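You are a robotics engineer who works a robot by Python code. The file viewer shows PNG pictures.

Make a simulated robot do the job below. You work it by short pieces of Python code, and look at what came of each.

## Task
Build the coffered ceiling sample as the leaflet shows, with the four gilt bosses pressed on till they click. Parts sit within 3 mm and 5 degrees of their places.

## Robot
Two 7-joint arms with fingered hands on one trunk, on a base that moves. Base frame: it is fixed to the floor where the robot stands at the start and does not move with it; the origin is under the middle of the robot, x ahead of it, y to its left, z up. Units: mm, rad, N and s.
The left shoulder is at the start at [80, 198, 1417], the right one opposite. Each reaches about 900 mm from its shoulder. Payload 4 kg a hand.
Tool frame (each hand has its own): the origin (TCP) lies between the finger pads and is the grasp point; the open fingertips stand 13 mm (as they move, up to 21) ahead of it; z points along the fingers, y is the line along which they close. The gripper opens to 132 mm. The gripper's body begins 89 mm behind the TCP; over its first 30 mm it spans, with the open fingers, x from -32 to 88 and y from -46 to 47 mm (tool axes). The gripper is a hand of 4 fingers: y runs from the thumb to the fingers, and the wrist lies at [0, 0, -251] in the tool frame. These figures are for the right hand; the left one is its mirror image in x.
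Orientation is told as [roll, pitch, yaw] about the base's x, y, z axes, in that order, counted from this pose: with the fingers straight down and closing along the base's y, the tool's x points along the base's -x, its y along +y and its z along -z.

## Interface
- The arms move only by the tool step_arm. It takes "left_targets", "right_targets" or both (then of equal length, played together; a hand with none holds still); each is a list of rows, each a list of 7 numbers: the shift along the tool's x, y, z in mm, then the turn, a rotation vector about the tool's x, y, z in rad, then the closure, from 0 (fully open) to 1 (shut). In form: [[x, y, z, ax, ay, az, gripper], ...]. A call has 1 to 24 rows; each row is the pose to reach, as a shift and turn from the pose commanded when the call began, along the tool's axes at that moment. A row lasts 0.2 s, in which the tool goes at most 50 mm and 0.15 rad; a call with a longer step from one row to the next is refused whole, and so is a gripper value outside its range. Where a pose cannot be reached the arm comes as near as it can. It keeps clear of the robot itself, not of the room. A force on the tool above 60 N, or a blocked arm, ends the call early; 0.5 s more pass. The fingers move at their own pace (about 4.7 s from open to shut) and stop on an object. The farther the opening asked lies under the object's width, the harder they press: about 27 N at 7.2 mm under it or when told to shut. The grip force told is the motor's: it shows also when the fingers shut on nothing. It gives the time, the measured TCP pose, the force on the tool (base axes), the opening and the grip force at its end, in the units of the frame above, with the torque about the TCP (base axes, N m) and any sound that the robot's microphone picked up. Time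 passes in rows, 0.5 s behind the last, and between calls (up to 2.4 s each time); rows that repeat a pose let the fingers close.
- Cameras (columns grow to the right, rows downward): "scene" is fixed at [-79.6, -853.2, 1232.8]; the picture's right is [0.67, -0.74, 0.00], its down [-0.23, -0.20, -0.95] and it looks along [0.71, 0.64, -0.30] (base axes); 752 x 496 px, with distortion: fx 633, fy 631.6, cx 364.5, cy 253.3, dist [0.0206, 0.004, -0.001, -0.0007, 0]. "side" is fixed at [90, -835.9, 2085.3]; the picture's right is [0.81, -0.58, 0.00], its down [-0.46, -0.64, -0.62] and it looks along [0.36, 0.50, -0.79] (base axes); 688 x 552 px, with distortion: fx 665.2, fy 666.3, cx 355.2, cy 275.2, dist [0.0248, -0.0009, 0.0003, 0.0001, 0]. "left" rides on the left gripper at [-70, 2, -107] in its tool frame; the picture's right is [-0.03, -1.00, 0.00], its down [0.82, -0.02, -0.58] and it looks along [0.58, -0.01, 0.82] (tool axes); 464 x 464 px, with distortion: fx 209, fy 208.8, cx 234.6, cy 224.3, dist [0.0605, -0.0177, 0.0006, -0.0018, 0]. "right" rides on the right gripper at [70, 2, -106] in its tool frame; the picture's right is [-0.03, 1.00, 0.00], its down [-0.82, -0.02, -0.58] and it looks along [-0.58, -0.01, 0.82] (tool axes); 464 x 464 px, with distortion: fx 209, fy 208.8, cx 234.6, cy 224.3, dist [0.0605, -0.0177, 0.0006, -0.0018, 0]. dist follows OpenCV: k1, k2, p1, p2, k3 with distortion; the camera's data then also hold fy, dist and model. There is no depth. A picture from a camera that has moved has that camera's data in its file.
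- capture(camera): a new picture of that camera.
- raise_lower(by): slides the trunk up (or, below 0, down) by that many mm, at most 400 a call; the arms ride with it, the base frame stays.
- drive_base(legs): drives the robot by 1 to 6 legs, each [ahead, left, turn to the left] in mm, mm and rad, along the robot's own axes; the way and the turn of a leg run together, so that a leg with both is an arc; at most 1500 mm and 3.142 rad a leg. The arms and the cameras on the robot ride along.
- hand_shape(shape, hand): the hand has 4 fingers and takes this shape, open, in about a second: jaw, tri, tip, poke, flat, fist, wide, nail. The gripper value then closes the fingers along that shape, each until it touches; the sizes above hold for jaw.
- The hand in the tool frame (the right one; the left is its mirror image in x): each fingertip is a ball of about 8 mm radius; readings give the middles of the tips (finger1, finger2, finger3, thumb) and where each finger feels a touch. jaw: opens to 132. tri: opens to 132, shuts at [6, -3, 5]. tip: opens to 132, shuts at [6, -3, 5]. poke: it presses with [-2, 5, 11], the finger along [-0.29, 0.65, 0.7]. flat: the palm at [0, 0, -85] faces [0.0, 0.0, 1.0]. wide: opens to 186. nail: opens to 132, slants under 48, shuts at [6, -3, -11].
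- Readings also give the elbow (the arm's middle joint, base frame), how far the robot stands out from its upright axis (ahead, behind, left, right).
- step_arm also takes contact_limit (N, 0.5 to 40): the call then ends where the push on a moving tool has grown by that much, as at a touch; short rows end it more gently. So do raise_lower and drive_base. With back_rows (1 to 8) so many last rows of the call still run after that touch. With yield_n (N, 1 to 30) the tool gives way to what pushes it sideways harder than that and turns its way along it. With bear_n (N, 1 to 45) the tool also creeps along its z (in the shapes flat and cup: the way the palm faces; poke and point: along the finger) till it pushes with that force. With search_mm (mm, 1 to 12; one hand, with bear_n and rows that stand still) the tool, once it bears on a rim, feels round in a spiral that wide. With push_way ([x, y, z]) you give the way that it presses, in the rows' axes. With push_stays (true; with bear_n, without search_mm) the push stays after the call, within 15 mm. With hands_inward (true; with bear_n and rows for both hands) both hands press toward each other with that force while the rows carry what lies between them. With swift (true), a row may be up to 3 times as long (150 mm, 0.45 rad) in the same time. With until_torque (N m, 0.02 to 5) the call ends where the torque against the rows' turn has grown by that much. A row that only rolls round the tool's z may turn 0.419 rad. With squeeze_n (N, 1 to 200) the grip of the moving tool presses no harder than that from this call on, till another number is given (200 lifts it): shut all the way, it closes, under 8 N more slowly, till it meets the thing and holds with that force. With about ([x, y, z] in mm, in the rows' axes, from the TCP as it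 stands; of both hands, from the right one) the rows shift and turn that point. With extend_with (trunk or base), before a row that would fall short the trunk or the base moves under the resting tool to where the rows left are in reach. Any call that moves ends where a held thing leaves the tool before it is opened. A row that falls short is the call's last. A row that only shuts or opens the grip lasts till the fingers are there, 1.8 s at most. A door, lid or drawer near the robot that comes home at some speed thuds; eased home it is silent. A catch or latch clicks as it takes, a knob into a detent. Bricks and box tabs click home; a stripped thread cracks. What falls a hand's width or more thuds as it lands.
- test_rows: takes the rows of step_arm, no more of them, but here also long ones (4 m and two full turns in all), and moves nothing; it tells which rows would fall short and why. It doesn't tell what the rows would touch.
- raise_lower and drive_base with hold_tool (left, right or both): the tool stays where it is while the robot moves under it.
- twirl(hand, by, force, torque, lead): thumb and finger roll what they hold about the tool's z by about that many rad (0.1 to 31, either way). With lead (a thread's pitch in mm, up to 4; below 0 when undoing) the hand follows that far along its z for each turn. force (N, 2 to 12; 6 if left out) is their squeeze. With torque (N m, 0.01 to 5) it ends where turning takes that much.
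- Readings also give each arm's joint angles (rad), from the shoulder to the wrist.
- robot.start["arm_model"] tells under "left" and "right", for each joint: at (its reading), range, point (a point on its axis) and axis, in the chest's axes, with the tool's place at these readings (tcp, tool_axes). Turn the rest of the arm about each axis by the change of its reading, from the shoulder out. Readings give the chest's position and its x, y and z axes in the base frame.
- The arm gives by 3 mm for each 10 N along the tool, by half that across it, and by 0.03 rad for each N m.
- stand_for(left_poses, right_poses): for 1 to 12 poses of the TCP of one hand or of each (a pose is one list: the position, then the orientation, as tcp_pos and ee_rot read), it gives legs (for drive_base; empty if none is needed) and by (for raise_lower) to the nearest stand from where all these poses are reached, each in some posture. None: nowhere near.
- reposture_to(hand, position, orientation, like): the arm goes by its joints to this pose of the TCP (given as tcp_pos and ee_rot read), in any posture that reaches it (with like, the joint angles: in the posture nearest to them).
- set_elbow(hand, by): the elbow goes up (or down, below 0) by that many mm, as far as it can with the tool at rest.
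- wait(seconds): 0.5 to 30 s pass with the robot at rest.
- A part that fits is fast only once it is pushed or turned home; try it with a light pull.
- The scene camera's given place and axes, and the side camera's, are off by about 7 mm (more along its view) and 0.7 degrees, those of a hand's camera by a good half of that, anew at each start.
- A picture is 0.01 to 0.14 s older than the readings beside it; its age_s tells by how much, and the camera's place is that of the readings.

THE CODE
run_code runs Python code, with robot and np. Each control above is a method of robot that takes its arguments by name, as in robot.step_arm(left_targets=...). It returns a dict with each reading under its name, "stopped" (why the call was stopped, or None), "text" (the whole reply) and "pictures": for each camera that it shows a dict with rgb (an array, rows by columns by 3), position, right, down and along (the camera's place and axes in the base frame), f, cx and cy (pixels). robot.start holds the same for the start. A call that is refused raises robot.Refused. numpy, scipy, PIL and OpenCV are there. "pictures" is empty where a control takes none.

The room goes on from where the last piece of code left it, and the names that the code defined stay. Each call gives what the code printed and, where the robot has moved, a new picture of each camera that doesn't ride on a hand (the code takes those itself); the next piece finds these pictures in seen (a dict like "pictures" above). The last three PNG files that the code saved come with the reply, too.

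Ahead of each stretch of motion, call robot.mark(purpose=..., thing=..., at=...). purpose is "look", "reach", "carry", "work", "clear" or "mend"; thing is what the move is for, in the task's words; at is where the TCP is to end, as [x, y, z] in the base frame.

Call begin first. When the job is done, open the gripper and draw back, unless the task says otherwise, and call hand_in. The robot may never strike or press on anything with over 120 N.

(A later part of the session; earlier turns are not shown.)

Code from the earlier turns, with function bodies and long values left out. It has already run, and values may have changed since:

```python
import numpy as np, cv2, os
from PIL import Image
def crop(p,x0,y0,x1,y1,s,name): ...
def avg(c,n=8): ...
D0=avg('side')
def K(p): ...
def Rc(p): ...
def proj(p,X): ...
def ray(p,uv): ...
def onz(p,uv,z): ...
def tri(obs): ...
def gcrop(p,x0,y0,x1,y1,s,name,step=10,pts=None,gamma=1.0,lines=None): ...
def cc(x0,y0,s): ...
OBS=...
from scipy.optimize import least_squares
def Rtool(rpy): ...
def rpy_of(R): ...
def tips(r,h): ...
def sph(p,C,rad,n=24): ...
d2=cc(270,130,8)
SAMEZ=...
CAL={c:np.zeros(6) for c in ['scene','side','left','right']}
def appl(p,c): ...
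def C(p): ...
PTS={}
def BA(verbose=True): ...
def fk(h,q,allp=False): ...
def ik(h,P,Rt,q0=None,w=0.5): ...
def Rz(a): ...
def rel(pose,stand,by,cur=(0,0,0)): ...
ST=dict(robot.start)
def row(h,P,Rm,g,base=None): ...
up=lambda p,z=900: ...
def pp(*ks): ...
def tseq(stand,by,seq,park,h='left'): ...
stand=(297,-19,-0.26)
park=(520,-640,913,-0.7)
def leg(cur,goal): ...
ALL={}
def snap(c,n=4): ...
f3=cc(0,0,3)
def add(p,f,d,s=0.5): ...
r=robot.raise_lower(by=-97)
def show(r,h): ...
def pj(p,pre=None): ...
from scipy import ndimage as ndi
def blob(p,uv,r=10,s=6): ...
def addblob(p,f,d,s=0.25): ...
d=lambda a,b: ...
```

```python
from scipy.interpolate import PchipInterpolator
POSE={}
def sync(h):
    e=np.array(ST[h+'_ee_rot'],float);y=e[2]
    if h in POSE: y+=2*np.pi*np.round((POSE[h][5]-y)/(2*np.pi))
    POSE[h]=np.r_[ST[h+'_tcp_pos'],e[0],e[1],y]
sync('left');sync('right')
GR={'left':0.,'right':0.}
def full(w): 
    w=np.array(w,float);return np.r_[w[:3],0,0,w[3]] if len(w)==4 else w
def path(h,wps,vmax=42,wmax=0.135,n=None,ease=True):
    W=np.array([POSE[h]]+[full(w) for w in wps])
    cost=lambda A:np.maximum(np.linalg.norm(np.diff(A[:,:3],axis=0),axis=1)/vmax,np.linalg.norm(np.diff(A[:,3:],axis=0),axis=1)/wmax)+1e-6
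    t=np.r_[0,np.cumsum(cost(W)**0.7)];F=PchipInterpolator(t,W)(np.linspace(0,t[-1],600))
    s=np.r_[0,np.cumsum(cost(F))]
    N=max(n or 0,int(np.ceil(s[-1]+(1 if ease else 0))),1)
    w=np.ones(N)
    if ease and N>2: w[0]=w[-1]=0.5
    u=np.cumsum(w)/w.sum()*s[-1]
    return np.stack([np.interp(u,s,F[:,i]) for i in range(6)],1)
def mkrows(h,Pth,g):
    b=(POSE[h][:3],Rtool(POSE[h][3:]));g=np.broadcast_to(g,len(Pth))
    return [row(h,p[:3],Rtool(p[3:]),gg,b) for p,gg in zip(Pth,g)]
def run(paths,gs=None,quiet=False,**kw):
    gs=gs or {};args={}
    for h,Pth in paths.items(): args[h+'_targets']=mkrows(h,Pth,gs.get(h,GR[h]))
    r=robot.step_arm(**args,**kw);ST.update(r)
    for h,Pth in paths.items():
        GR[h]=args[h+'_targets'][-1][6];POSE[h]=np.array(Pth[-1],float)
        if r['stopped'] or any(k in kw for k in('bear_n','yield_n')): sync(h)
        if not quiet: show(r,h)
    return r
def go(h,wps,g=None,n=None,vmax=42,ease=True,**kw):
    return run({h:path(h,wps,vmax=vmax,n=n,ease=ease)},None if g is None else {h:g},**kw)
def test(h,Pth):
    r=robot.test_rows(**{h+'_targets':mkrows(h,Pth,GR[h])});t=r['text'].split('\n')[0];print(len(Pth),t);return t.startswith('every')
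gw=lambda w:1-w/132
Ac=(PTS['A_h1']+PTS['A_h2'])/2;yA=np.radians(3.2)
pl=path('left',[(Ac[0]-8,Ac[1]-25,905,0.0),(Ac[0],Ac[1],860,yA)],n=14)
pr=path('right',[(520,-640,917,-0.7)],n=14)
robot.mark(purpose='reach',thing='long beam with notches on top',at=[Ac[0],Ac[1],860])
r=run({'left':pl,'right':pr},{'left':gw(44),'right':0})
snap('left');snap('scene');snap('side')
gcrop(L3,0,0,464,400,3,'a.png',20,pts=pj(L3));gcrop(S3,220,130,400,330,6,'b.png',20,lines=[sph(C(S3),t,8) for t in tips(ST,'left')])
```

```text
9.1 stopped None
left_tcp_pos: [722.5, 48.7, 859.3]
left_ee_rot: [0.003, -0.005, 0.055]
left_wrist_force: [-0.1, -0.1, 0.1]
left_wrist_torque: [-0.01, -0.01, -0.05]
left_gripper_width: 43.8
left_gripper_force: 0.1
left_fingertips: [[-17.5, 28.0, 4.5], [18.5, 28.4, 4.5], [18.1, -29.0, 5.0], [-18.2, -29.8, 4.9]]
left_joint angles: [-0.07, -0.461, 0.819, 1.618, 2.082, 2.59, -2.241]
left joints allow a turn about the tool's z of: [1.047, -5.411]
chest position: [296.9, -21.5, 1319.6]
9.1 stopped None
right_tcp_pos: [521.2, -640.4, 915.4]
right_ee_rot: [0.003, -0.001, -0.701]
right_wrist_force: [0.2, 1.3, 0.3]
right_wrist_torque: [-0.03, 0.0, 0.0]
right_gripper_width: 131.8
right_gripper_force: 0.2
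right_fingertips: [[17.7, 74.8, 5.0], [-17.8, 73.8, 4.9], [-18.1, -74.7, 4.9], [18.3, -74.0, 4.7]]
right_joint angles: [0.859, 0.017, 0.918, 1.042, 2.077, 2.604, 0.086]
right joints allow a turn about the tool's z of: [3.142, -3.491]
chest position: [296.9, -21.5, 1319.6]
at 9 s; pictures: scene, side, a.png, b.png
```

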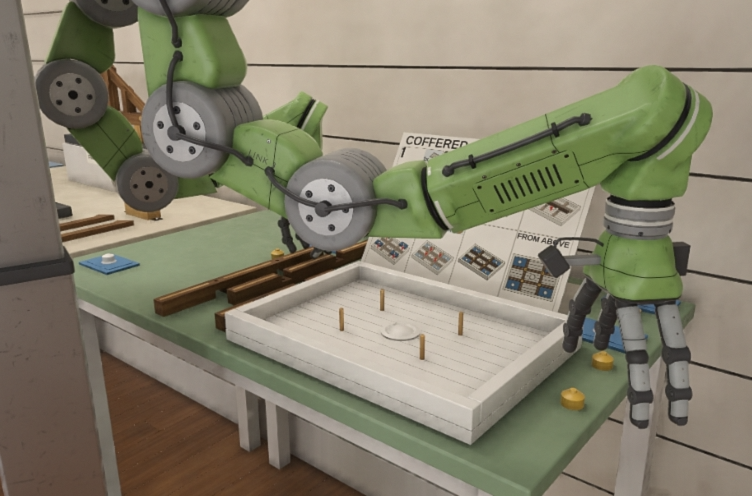

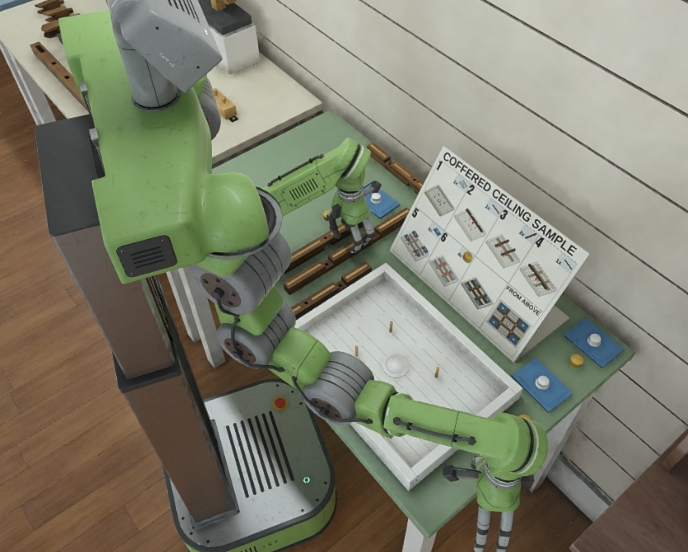

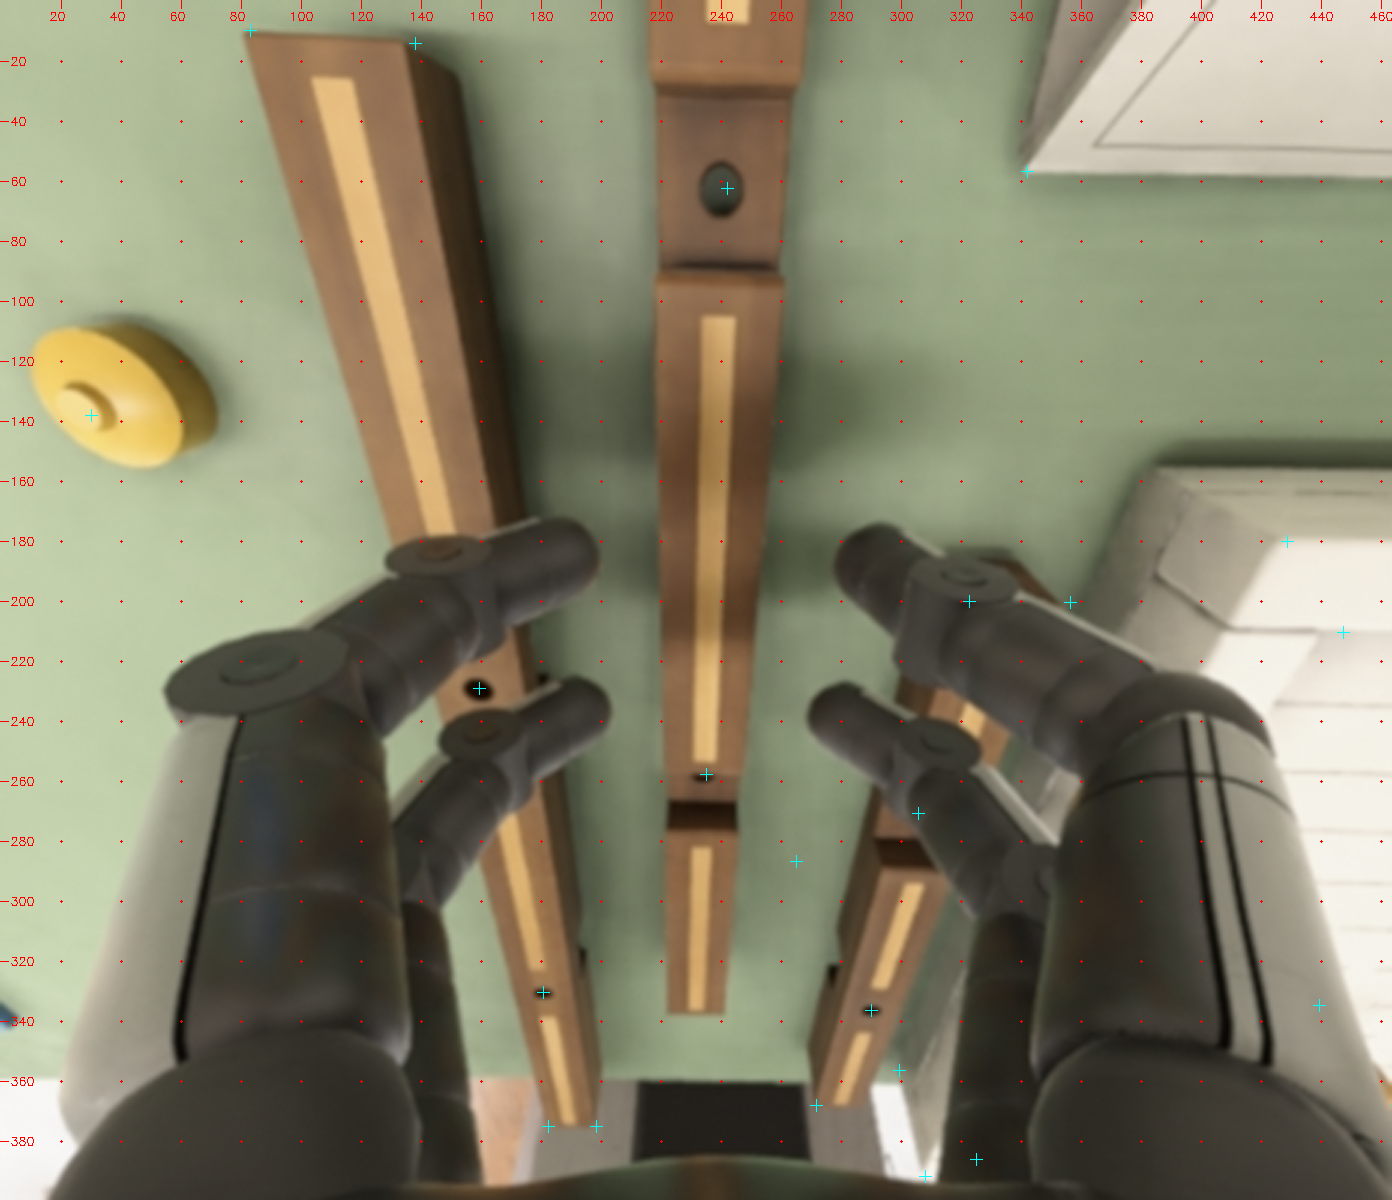

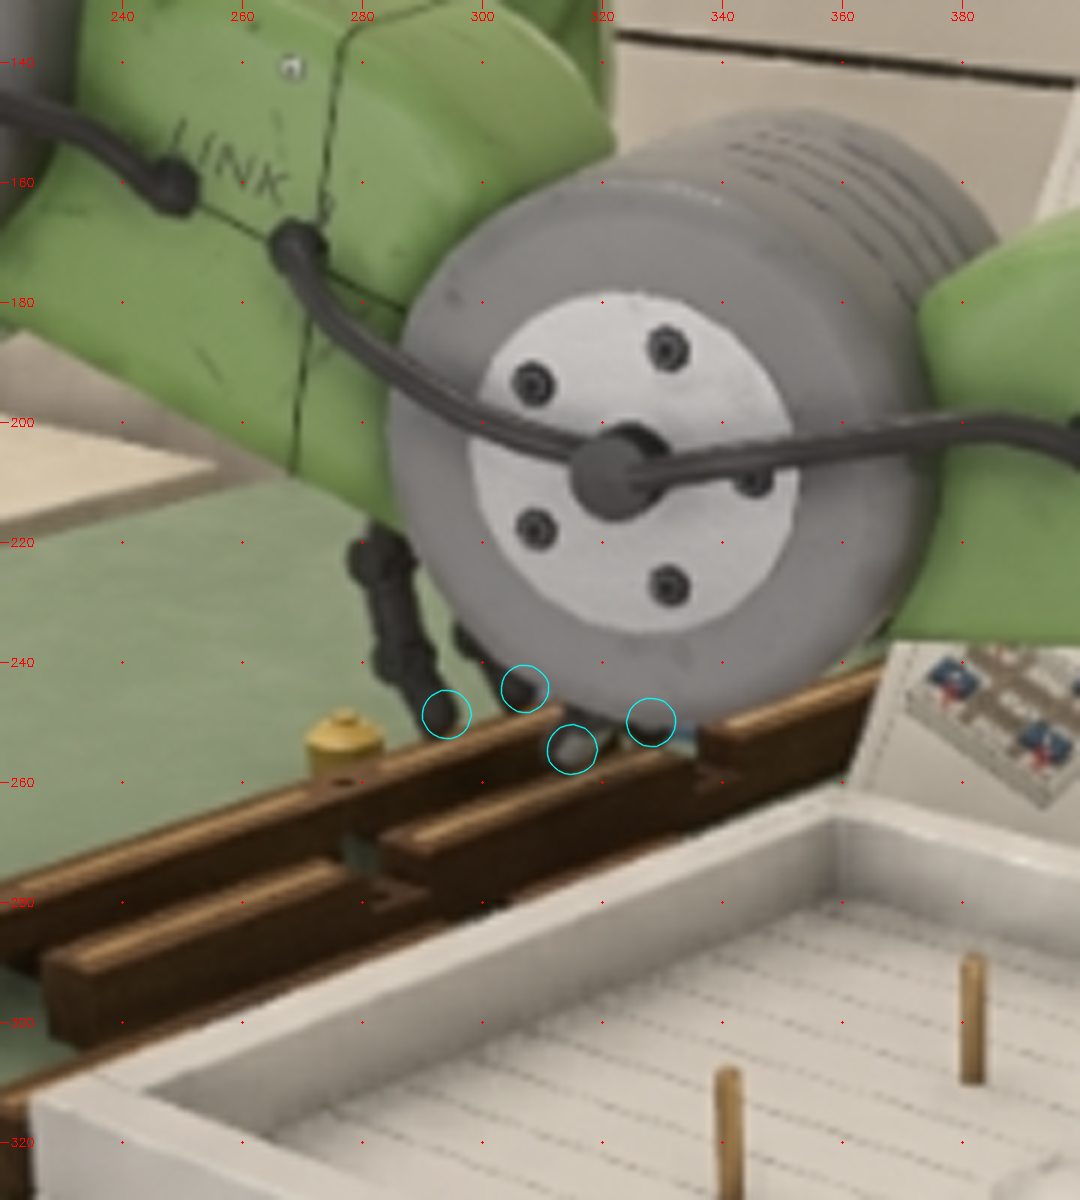

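```python
addblob(L3,f3,{'A_h2':(721,189,14),'B_h2':(479,690,8),'B_h1':(543,993,5),'C_h1':(871,1011,5)})
add(L3,f3,{'B_fl':(245,33),'B_fr':(408,41),'boss4':(80,410),'leafBL':(1025,171)},0.7)
del OBS['iFL'];del PTS['iFL'];SAMEZ[2].remove('iFL')
BA(['A_','B_h','C_h','p'])
Ac=(PTS['A_h1']+PTS['A_h2'])/2
def blend(h,w=0.7):
    old=POSE[h].copy();sync(h);POSE[h]=old+w*(POSE[h]-old)
blend('left')
def hold(h,g,n=1,**kw): return run({h:np.array([POSE[h]]*n)},{h:g},**kw)
def grab(h,wps,w_open=None,vmax=20,**kw):
    Pth=path(h,wps,vmax=vmax);n=len(Pth)
    Pth=np.vstack([Pth,Pth[-1:],Pth[-1:],Pth[-1:]])
    return run({h:Pth},{h:[GR[h] if w_open is None else gw(w_open)]*(n+1)+[1,1]},**kw)
robot.mark(purpose='reach',thing='long beam with notches on top',at=[Ac[0],Ac[1],821.5])
r=grab('left',[(Ac[0],Ac[1],821.5,yA)])
snap('left')
gcrop(L4,0,0,464,400,3,'a.png',20,pts=pj(L4))
```

```text
L3 A_h2 [-0.08  0.19] dia 8.207625401245101
L3 B_h2 [-0.28 -0.09] dia 7.068640411777808
L3 B_h1 [-0.17  0.02] dia 6.399782492023991
L3 C_h1 [-0.17 -0.24] dia 6.667648437267866
cost 68.6199256855602 272
scene [ 2.99 -4.14  7.98] [ 0.41  1.35 -0.2 ] sd [1.38 1.11 1.52] [0.07 0.09 0.06]
side [ 1.37 -0.38 -0.91] [-0.09 -0.17 -0.11] sd [2.84 3.14 2.49] [0.12 0.11 0.1 ]
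left [-1.76 -0.22  1.68] [-0.24  0.33  0.2 ] sd [0.78 0.75 0.66] [0.11 0.12 0.09]
right [-1.09 -1.15  1.08] [ 0.09 -0.02 -0.28] sd [0.71 0.64 0.61] [0.1  0.12 0.1 ]
pNLt [ 549.13 -211.23  856.75] sd [0.6 0.6 0.6] S0[0.2 0.2] D0[0.2 0.4] R0[-0.1  0.1] L1[0.3 0.9] R1[0.5 0.3]
pNLb [ 549.13 -211.24  821.17] sd [0.6 0.6 0.7] S0[-0.1 -0.2] D0[-0.  -0.3] R0[ 0.2 -0. ] L1[-0.1  0.1] R1[-0.2  0.2] R2[-0.  -0.2]
pFLt [ 648.93 -205.46  856.77] sd [0.6 0.6 0.6] S0[0.3 0.4] D0[-0.   0.3] R0[ 0.1 -0.1] L1[0.  0.6] R1[0.3 0.3] R2[0.1 0.7]
pFLb [ 648.94 -205.46  821.38] sd [0.6 0.6 0.7] S0[ 0.1 -0.4] D0[-0.  -0.2] R0[ 0.3 -0.1] L1[-0.1  0.1] R1[-0.4 -0.3] L2[-0.  -0.3] R2[-0.2 -0.7]
pFRt [ 657.45 -355.66  856.95] sd [0.7 0.7 0.6] S0[0.2 0.2] D0[0.2 0.2] R0[-0.1 -0.1] R1[ 0.4 -0. ] R2[0.2 0.1]
pFRb [ 657.45 -355.65  821.2 ] sd [0.7 0.7 0.7] S0[ 0.1 -0.2] D0[ 0.  -0.5] R0[0.2 0. ] R1[-0.2 -0.4] R2[-0.3 -0.2]
pNRt [ 557.39 -361.28  857.01] sd [0.6 0.6 0.6] S0[0.3 0.3] D0[0.  0.1] R0[-0.1 -0. ] R1[0.2 0.1] R2[-0.1 -0.2]
pNRb [ 557.38 -361.3   821.21] sd [0.6 0.6 0.7] S0[-0.1 -0.3] D0[ 0.1 -0.2] R0[ 0.1 -0.2] L1[-0.2 -0.2]
B_h2 [684.81 110.37 827.65] sd [0.7 0.8 0.7] S0[0.3 0.1] D0[-0.1  0.2] L2[ 0.1 -0. ] L3[-0.1 -0. ]
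A_h1 [645.89  46.67 813.95] sd [0.7 0.8 0.8] S0[-0.5 -0.1] D0[-0.  0.] L1[ 0.1 -0. ] L2[ 0.  -0.4]
A_h2 [795.7   55.27 813.82] sd [0.8 0.8 0.7] S0[-1.3  0.2] D0[ 0. -0.] L2[-0.1  0.2] L1[0.2 0.1] L3[ 0.1 -0.2]
C_h2 [634.3  -26.77 813.86] sd [0.7 0.7 0.8] D0[-0.   0.1] L2[-0.1  0.1] L1[ 0.1 -0.2]
C_h1 [534.01 -30.95 827.57] sd [0.8 0.6 0.7] L2[ 0. -0.] L1[ 0. -0.] L3[-0.  0.]
B_h1 [534.65 102.25 827.59] sd [0.8 0.8 0.7] L2[ 0. -0.] L1[ 0.1 -0.1] L3[-0.1  0. ]
11.9 stopped None
left_tcp_pos: [720.0, 52.9, 822.0]
left_ee_rot: [-0.001, 0.002, 0.054]
left_wrist_force: [0.1, 0.6, 0.1]
left_mean force: [-0.04, -0.44, 2.14]
left_wrist_torque: [0.03, 0.01, -0.02]
left_gripper_width: 21.5
left_gripper_force: 27.2
left_fingertips: [[-17.6, 17.1, 3.7], [18.4, 17.3, 4.0], [17.9, -16.5, 3.8], [-18.1, -16.2, 4.0]]
left_touch: [[-18.3, 11.8, 3.6], [18.1, 12.1, 4.3], [17.9, -12.4, 5.1], [-17.2, -12.0, 3.4]]
left_joint angles: [-0.058, -0.405, 0.66, 1.634, 2.22, 2.421, -2.122]
left joints allow a turn about the tool's z of: [1.047, -5.236]
chest position: [297.1, -21.4, 1319.6]
at 12 s; pictures: scene, side, a.png
```

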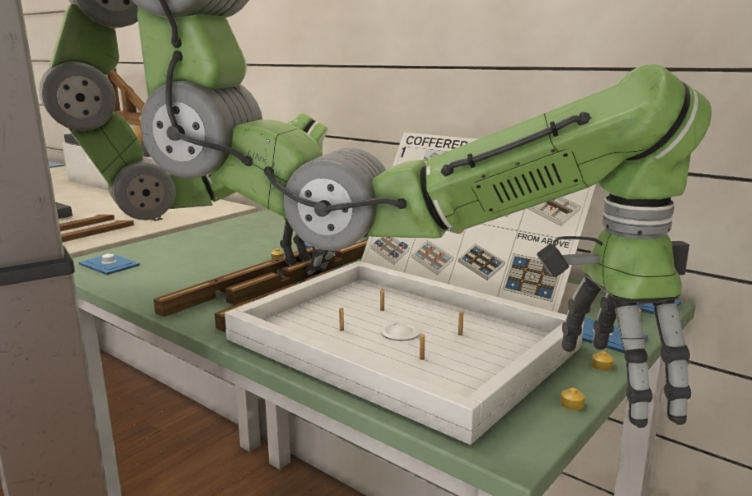

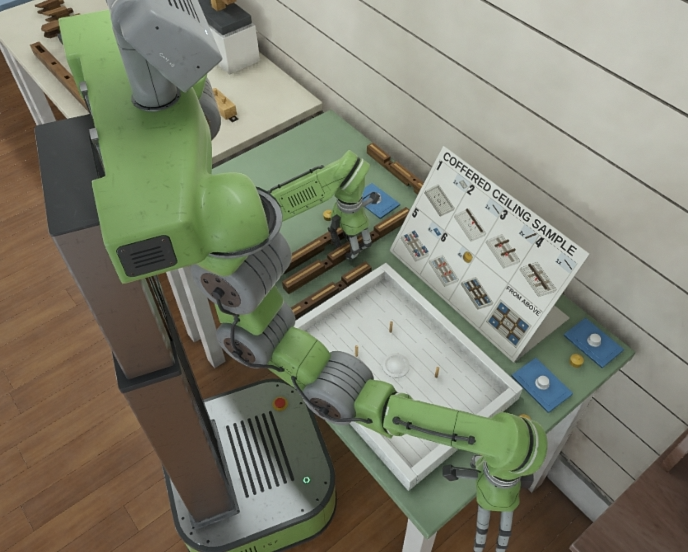

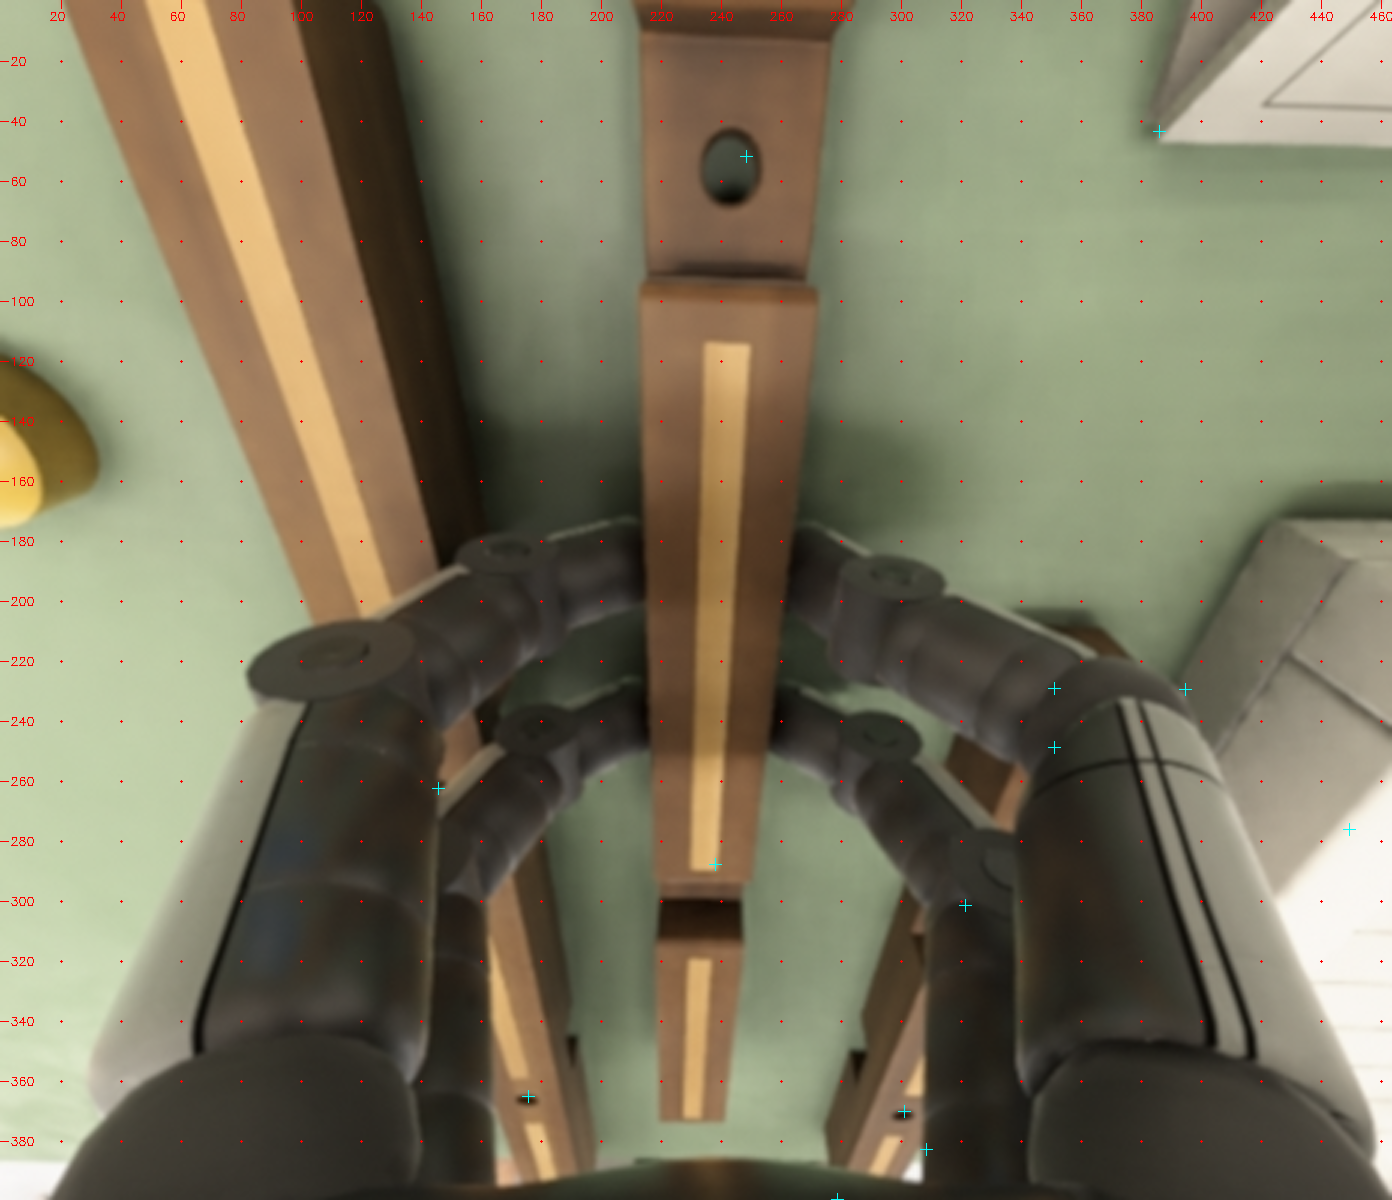

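```python
for p in [L1,L2,L3,L4]:
    s=p['st'];Rm=Rtool(s['left_ee_rot']);print(Rm.T@(p['position']-s['left_tcp_pos']),1000*Rm.T@p['along'],1000*Rm.T@p['right'])
yT=np.radians(3.2)
Fc=(PTS['pFLt']+PTS['pFRt'])/2
Pth=path('left',[(Ac[0],Ac[1],862,yA),(Ac[0]-6,Ac[1]-20,896,yA+0.15),(Fc[0]+3,Fc[1]+20,898,yT+np.pi/2-0.05),(Fc[0],Fc[1],883,yT+np.pi/2)])
if test('left',Pth):
    robot.mark(purpose='carry',thing='long beam with notches on top',at=[Fc[0],Fc[1],883])
    r=run({'left':Pth})
    snap('left');snap('scene');snap('side')
    gcrop(L5,0,0,464,400,3,'a.png',20,pts=pj(L5));gcrop(S4,290,220,590,350,5,'b.png',20)
```

```text
[ -69.35    1.25 -105.58] [576.51 -13.45 817.  ] [ -25.32 -999.63    1.3 ]
[ -70.19    0.82 -105.71] [574.92 -15.09 818.11] [ -23.97 -999.67   -1.67]
[ -68.69    3.18 -106.05] [577.05 -16.87 816.58] [ -26.98 -999.69   -1.66]
[ -69.58    1.53 -105.04] [579.67 -14.93 814.78] [ -23.57 -999.73   -1.55]
15 every row is in reach
15.5 stopped None
left_tcp_pos: [652.8, -279.9, 883.8]
left_ee_rot: [0.002, 0.005, 1.63]
left_wrist_force: [0.2, 0.6, -1.4]
left_wrist_torque: [-0.02, 0.02, 0.01]
left_gripper_width: 21.5
left_gripper_force: 26.8
left_fingertips: [[-17.6, 17.1, 3.7], [18.4, 17.3, 4.0], [17.9, -16.5, 3.8], [-18.1, -16.2, 4.0]]
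left_touch: [[-17.1, 11.8, 3.9], [17.9, 11.7, 3.8], [17.0, -12.4, 3.5], [-18.3, -12.2, 3.1]]
left_joint angles: [-0.819, 0.438, 0.117, 1.428, 2.073, 2.609, 0.068]
left joints allow a turn about the tool's z of: [3.316, -2.967]
chest position: [297.1, -22.0, 1323.3]
at 15 s; pictures: scene, side, a.png, b.png
```

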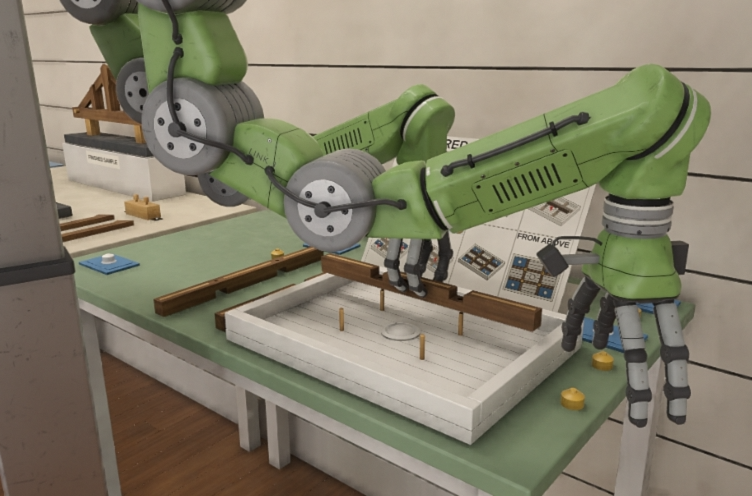

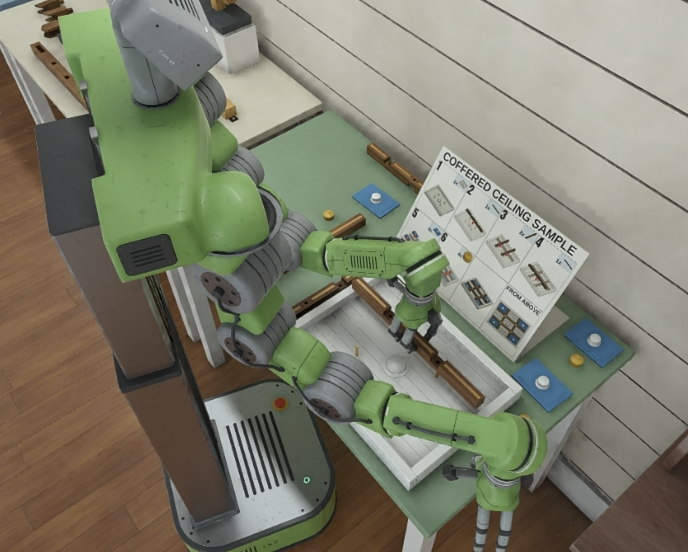

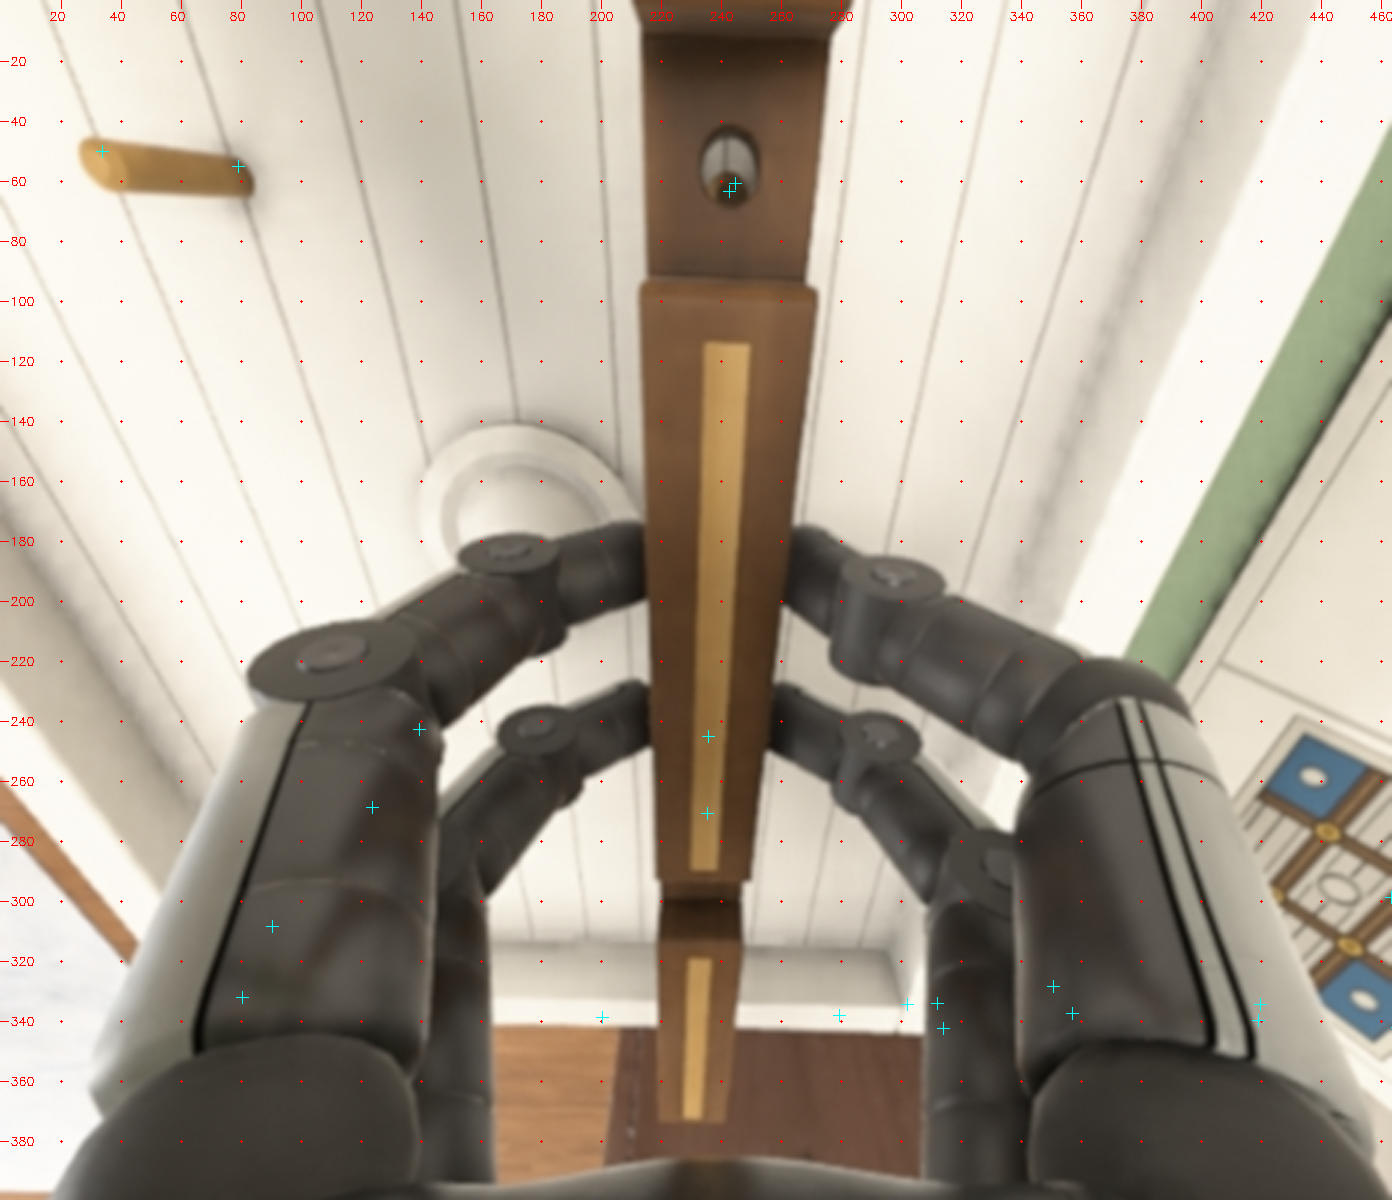

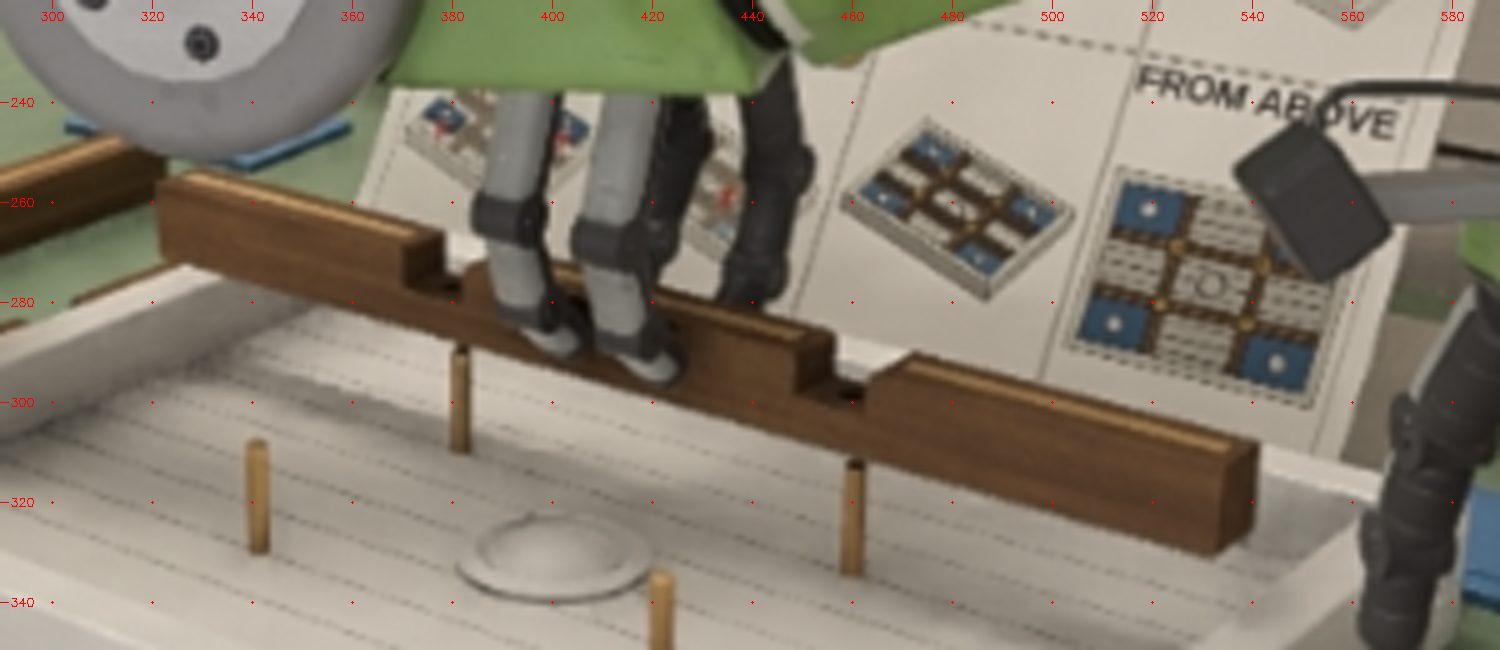

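```python
MOUNT={}
for h,pre in(('left','L'),('right','R')):
    ps=[p for k,p in ALL.items() if k[0]==pre]
    Rs=[Rc(p)@Rtool(p['st'][h+'_ee_rot']) for p in ps];ts=[Rtool(p['st'][h+'_ee_rot']).T@(p['position']-p['st'][h+'_tcp_pos']) for p in ps]
    u,_,vt=np.linalg.svd(np.mean(Rs,0));MOUNT[h]=(np.mean(ts,0),u@vt);print(h,MOUNT[h][0],1000*MOUNT[h][1])
MOUNT['left']=(np.array([-69.7,1.7,-106.5]),MOUNT['left'][1]);MOUNT['right']=(np.array([69.7,1.7,-106.4]),MOUNT['right'][1])
def camat(p,pose):
    h=p['cam'];q=dict(p);Rm=Rtool(pose[3:]);q['position']=np.array(pose[:3])+Rm@MOUNT[h][0]
    q['right'],q['down'],q['along']=MOUNT[h][1]@Rm.T
    return appl(q,CAL[h])
def samp(p,uv,ch=None):
    g=p['rgb'].astype(np.float32);g=g.mean(2) if ch is None else (g[...,0]-g[...,2] if ch=='rb' else g[...,ch])
    return ndi.map_coordinates(g,[uv[...,1],uv[...,0]],order=3,mode='nearest')
def ortho(q,c,yaw,z,ex,ey,res=0.25):
    a=np.arange(ex[0],ex[1],res);b=np.arange(ey[0],ey[1],res);A,B=np.meshgrid(a,b[::-1])
    XY=np.stack([A.ravel(),B.ravel()],1)@Rz(yaw).T+np.array(c[:2])
    uv=proj(q,np.c_[XY,np.full(len(XY),z)]).reshape(A.shape+(2,)).astype(np.float32)
    return cv2.remap(q['rgb'],uv[...,0],uv[...,1],cv2.INTER_CUBIC),a,b[::-1]
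TC=np.mean([PTS['p'+k+'t'] for k in('NL','NR','FL','FR')],0);print(TC)
q=camat(L5,POSE['left'])
im,a,b=ortho(q,TC,yT,821.2,(-130,130),(-200,100));Image.fromarray((255*(im/255.)**2.5).astype(np.uint8)).save('b.png')
def ridge(im,a,b,x0,y0,y1,w,sign=1):
    g=im.astype(float).mean(2)[(b>=y0)&(b<=y1)].mean(0)*sign;m=(a>x0-w)&(a<x0+w);v=g[m];x=a[m]
    v=v-np.linspace(v[:3].mean(),v[-3:].mean(),len(v));v2=np.clip(v-0.4*v.max(),0,0.35*v.max());return (x*v2).sum()/v2.sum()
im2,a2,b2=ortho(q,TC,yT,883+5.7,(30,70),(-210,100))
print('stripe',[(y,round(ridge(im2,a2,b2,50,y-8,y+8,7),2)) for y in (35,10,-20,-45,-110,-140,-175)])
g=im.astype(float).mean(2)
for y0,y1 in[(60,90),(20,50),(-150,-110),(-190,-150)]:
    v=g[(b>=y0)&(b<=y1)].mean(0);v=ndi.gaussian_filter1d(v,3)-ndi.gaussian_filter1d(v,10)
    i=[k for k in range(1,len(v)-1) if v[k]<v[k-1] and v[k]<=v[k+1] and v[k]<-1];print((y0,y1),a[i])
gcrop(L5,215,25,270,100,14,'a.png',10,gamma=0.7)
```

```text
left [ -69.6     1.7  -105.89] [[ -25.09 -999.68   -0.87]
 [ 816.26  -19.98 -577.34]
 [ 577.14  -15.2   816.51]]
right [  69.72    2.2  -105.69] [[ -24.97  999.69   -0.46]
 [-816.53  -20.66 -576.93]
 [-576.76  -14.03  816.79]]
[ 603.22 -283.41  856.87]
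stripe [(35, np.float64(49.47)), (10, np.float64(49.25)), (-20, np.float64(49.15)), (-45, np.float64(49.0)), (-110, np.float64(48.53)), (-140, np.float64(48.4)), (-175, np.float64(48.14))]
(60, 90) [-103.75  -99.    -74.25  -49.25  -24.75    0.     24.75   34.5    44.25   49.75   56.     67.25   74.25   99.    124.  ]
(20, 50) [-127.5  -123.75  -99.    -74.25  -49.5   -25.      0.     24.5    32.5    44.5    58.     70.25   99.    123.75]
(-150, -110) [-111.5   -63.75  -52.5   -40.    -31.    -26.     -0.75   24.     32.25   43.25   57.75   68.5    98.    122.5 ]
(-190, -150) [-71.75 -59.   -46.5  -25.25  -0.75  23.75  33.75  65.75  73.75  98.   122.75]
at 15 s; pictures: b.png, a.png
```

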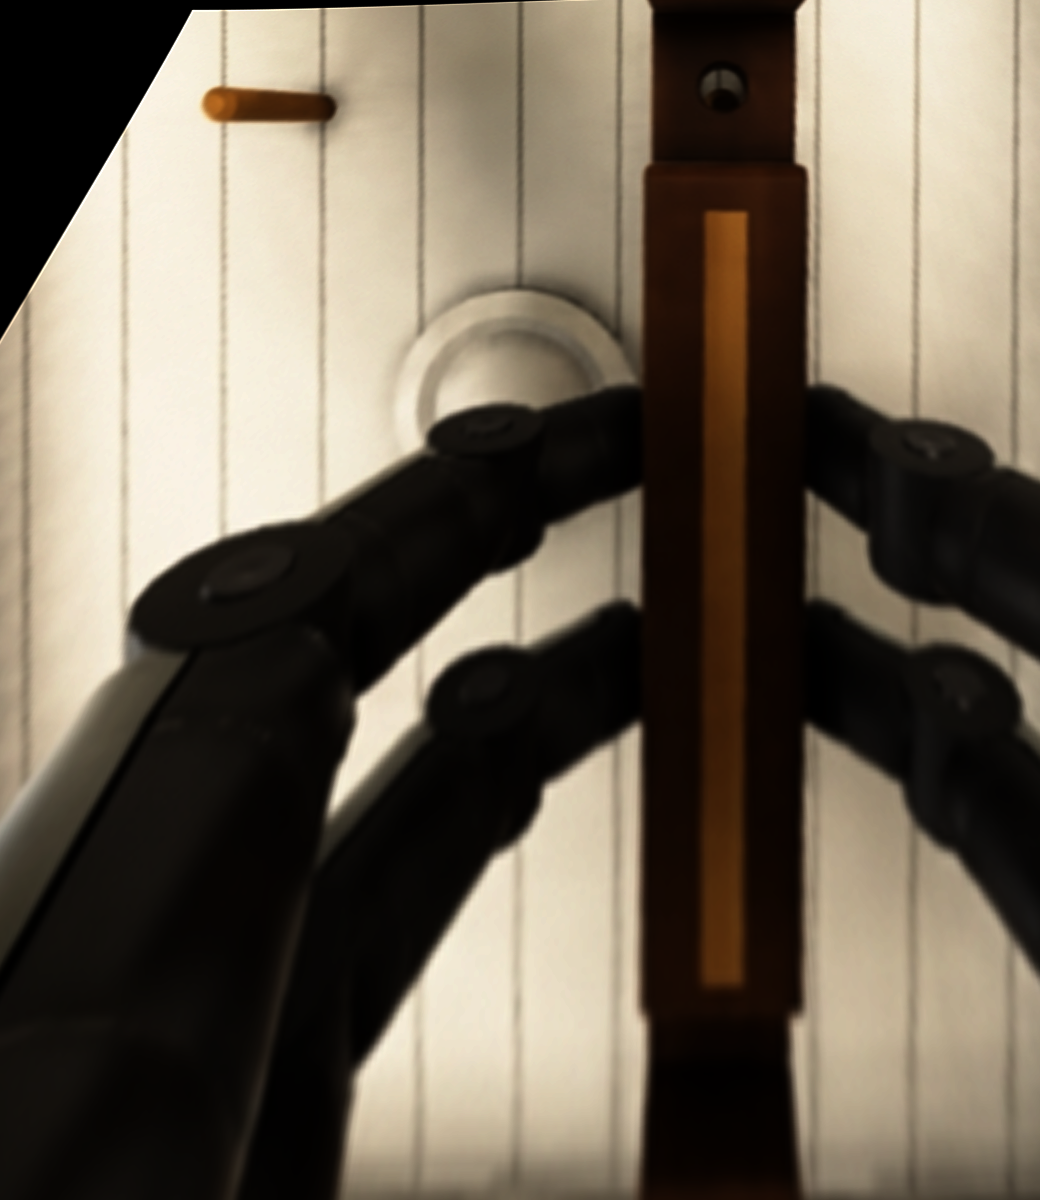

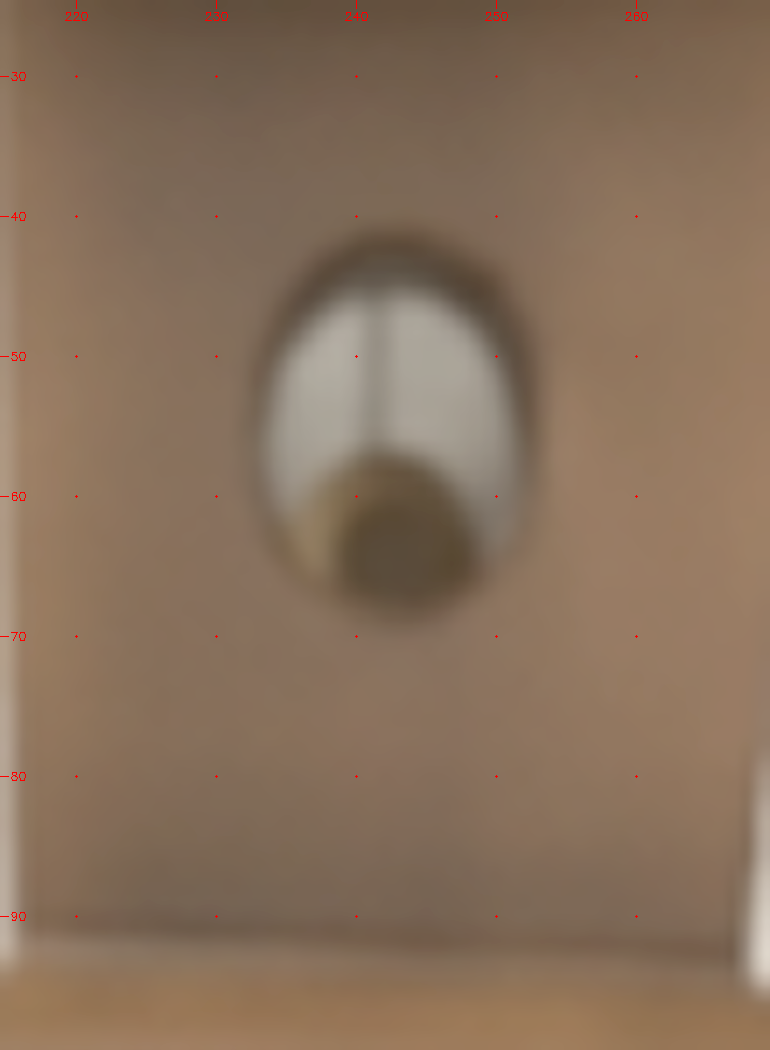

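```python
def T(X): return np.r_[Rz(-yT)@(np.array(X[:2])-TC[:2]),X[2]]
def W(x,y,z): return np.r_[Rz(yT)@np.array([x,y])+TC[:2],z]
def circ(q,uvs,z,rad=None):
    Pn=np.array([T(onz(q,u,z))[:2] for u in uvs])
    s=least_squares(lambda c:np.linalg.norm(Pn-c[:2],axis=1)-(rad or c[2]),np.r_[Pn.mean(0),4]);return s.x
z_=cc(215,25,14)
print('hole',circ(q,[z_(*u) for u in [(392,228),(245,440),(542,440),(400,624),(285,290),(505,295),(290,580),(510,560)]],875))
print('hole bottom',circ(q,[z_(*u) for u in [(392,283),(266,450),(527,450),(300,345),(490,350)]],864))
print('pin',circ(q,[z_(*u) for u in [(385,450),(290,520),(478,525),(325,473),(445,475),(488,575)]],854))
print('NL pin',T(onz(q,f3(103,164),855)),T(onz(q,f3(238,177),820)))
print(T(POSE['left'][:3]),T(q['position']))
```

```text
hole [49.21 75.12  4.45]
hole bottom [49.54 75.03  4.22]
pin [49.48 72.05  3.82]
NL pin [-50.44  72.88 855.  ] [-49.86  72.92 820.  ]
[ 50.05   0.06 883.  ] [ 46.61  68.92 987.99]
at 15 s; pictures: none, as the robot has not moved
```

```python
def lower(h,dx,dy,dyaw,z1,z2,lim=6,step=5,**kw):
    p=POSE[h].copy();p[:2]+=Rz(yT)@[dx,dy];p[5]+=dyaw
    n=int(np.ceil((z1-z2)/step));Pth=np.array([np.r_[p[:2],z,p[3:]] for z in np.r_[(POSE[h][2]+z1)/2,np.linspace(z1,z2,n+1)]])
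    r=run({h:Pth},contact_limit=lim,**kw)
    POSE[h][[0,1,3,4,5]]=p[[0,1,3,4,5]]
    return r
robot.mark(purpose='carry',thing='long beam with notches on top',at=list(W(50.3,-2.6,838)))
r=lower('left',0.3,-2.6,0.003,879,834,lim=7)
snap('left');snap('scene')
gcrop(L6,0,0,464,400,3,'a.png',20);gcrop(S5,290,220,590,350,5,'b.png',20)
```

```text
18.3 stopped stopped in row 11 (left hand): the force on the tool changed by as much as was asked; the commanded pose now lies on the row's line, as far along as the tool got
left_tcp_pos: [654.0, -284.6, 840.6]
left_ee_rot: [0.002, 0.003, 1.629]
left_wrist_force: [-0.7, 2.8, -1.2]
left_wrist_torque: [0.02, -0.01, -0.02]
left_gripper_width: 21.8
left_gripper_force: 26.9
left_fingertips: [[-17.6, 17.1, 3.7], [18.4, 17.3, 4.0], [17.9, -16.5, 3.8], [-18.1, -15.9, 3.9]]
left_touch: [[-18.1, 11.6, 4.5], [18.3, 11.2, 4.0], [18.0, -12.2, 3.5], [-18.8, -11.8, 5.1]]
left_joint angles: [-0.822, 0.463, 0.017, 1.379, 2.265, 2.354, 0.262]
left joints allow a turn about the tool's z of: [3.316, -2.618]
chest position: [297.0, -22.2, 1323.2]
stopped in row 11 (left hand): the force on the tool changed by as much as was asked; the commanded pose now lies on the row's line, as far along as the tool got
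at 18 s; pictures: scene, side, a.png, b.png
```

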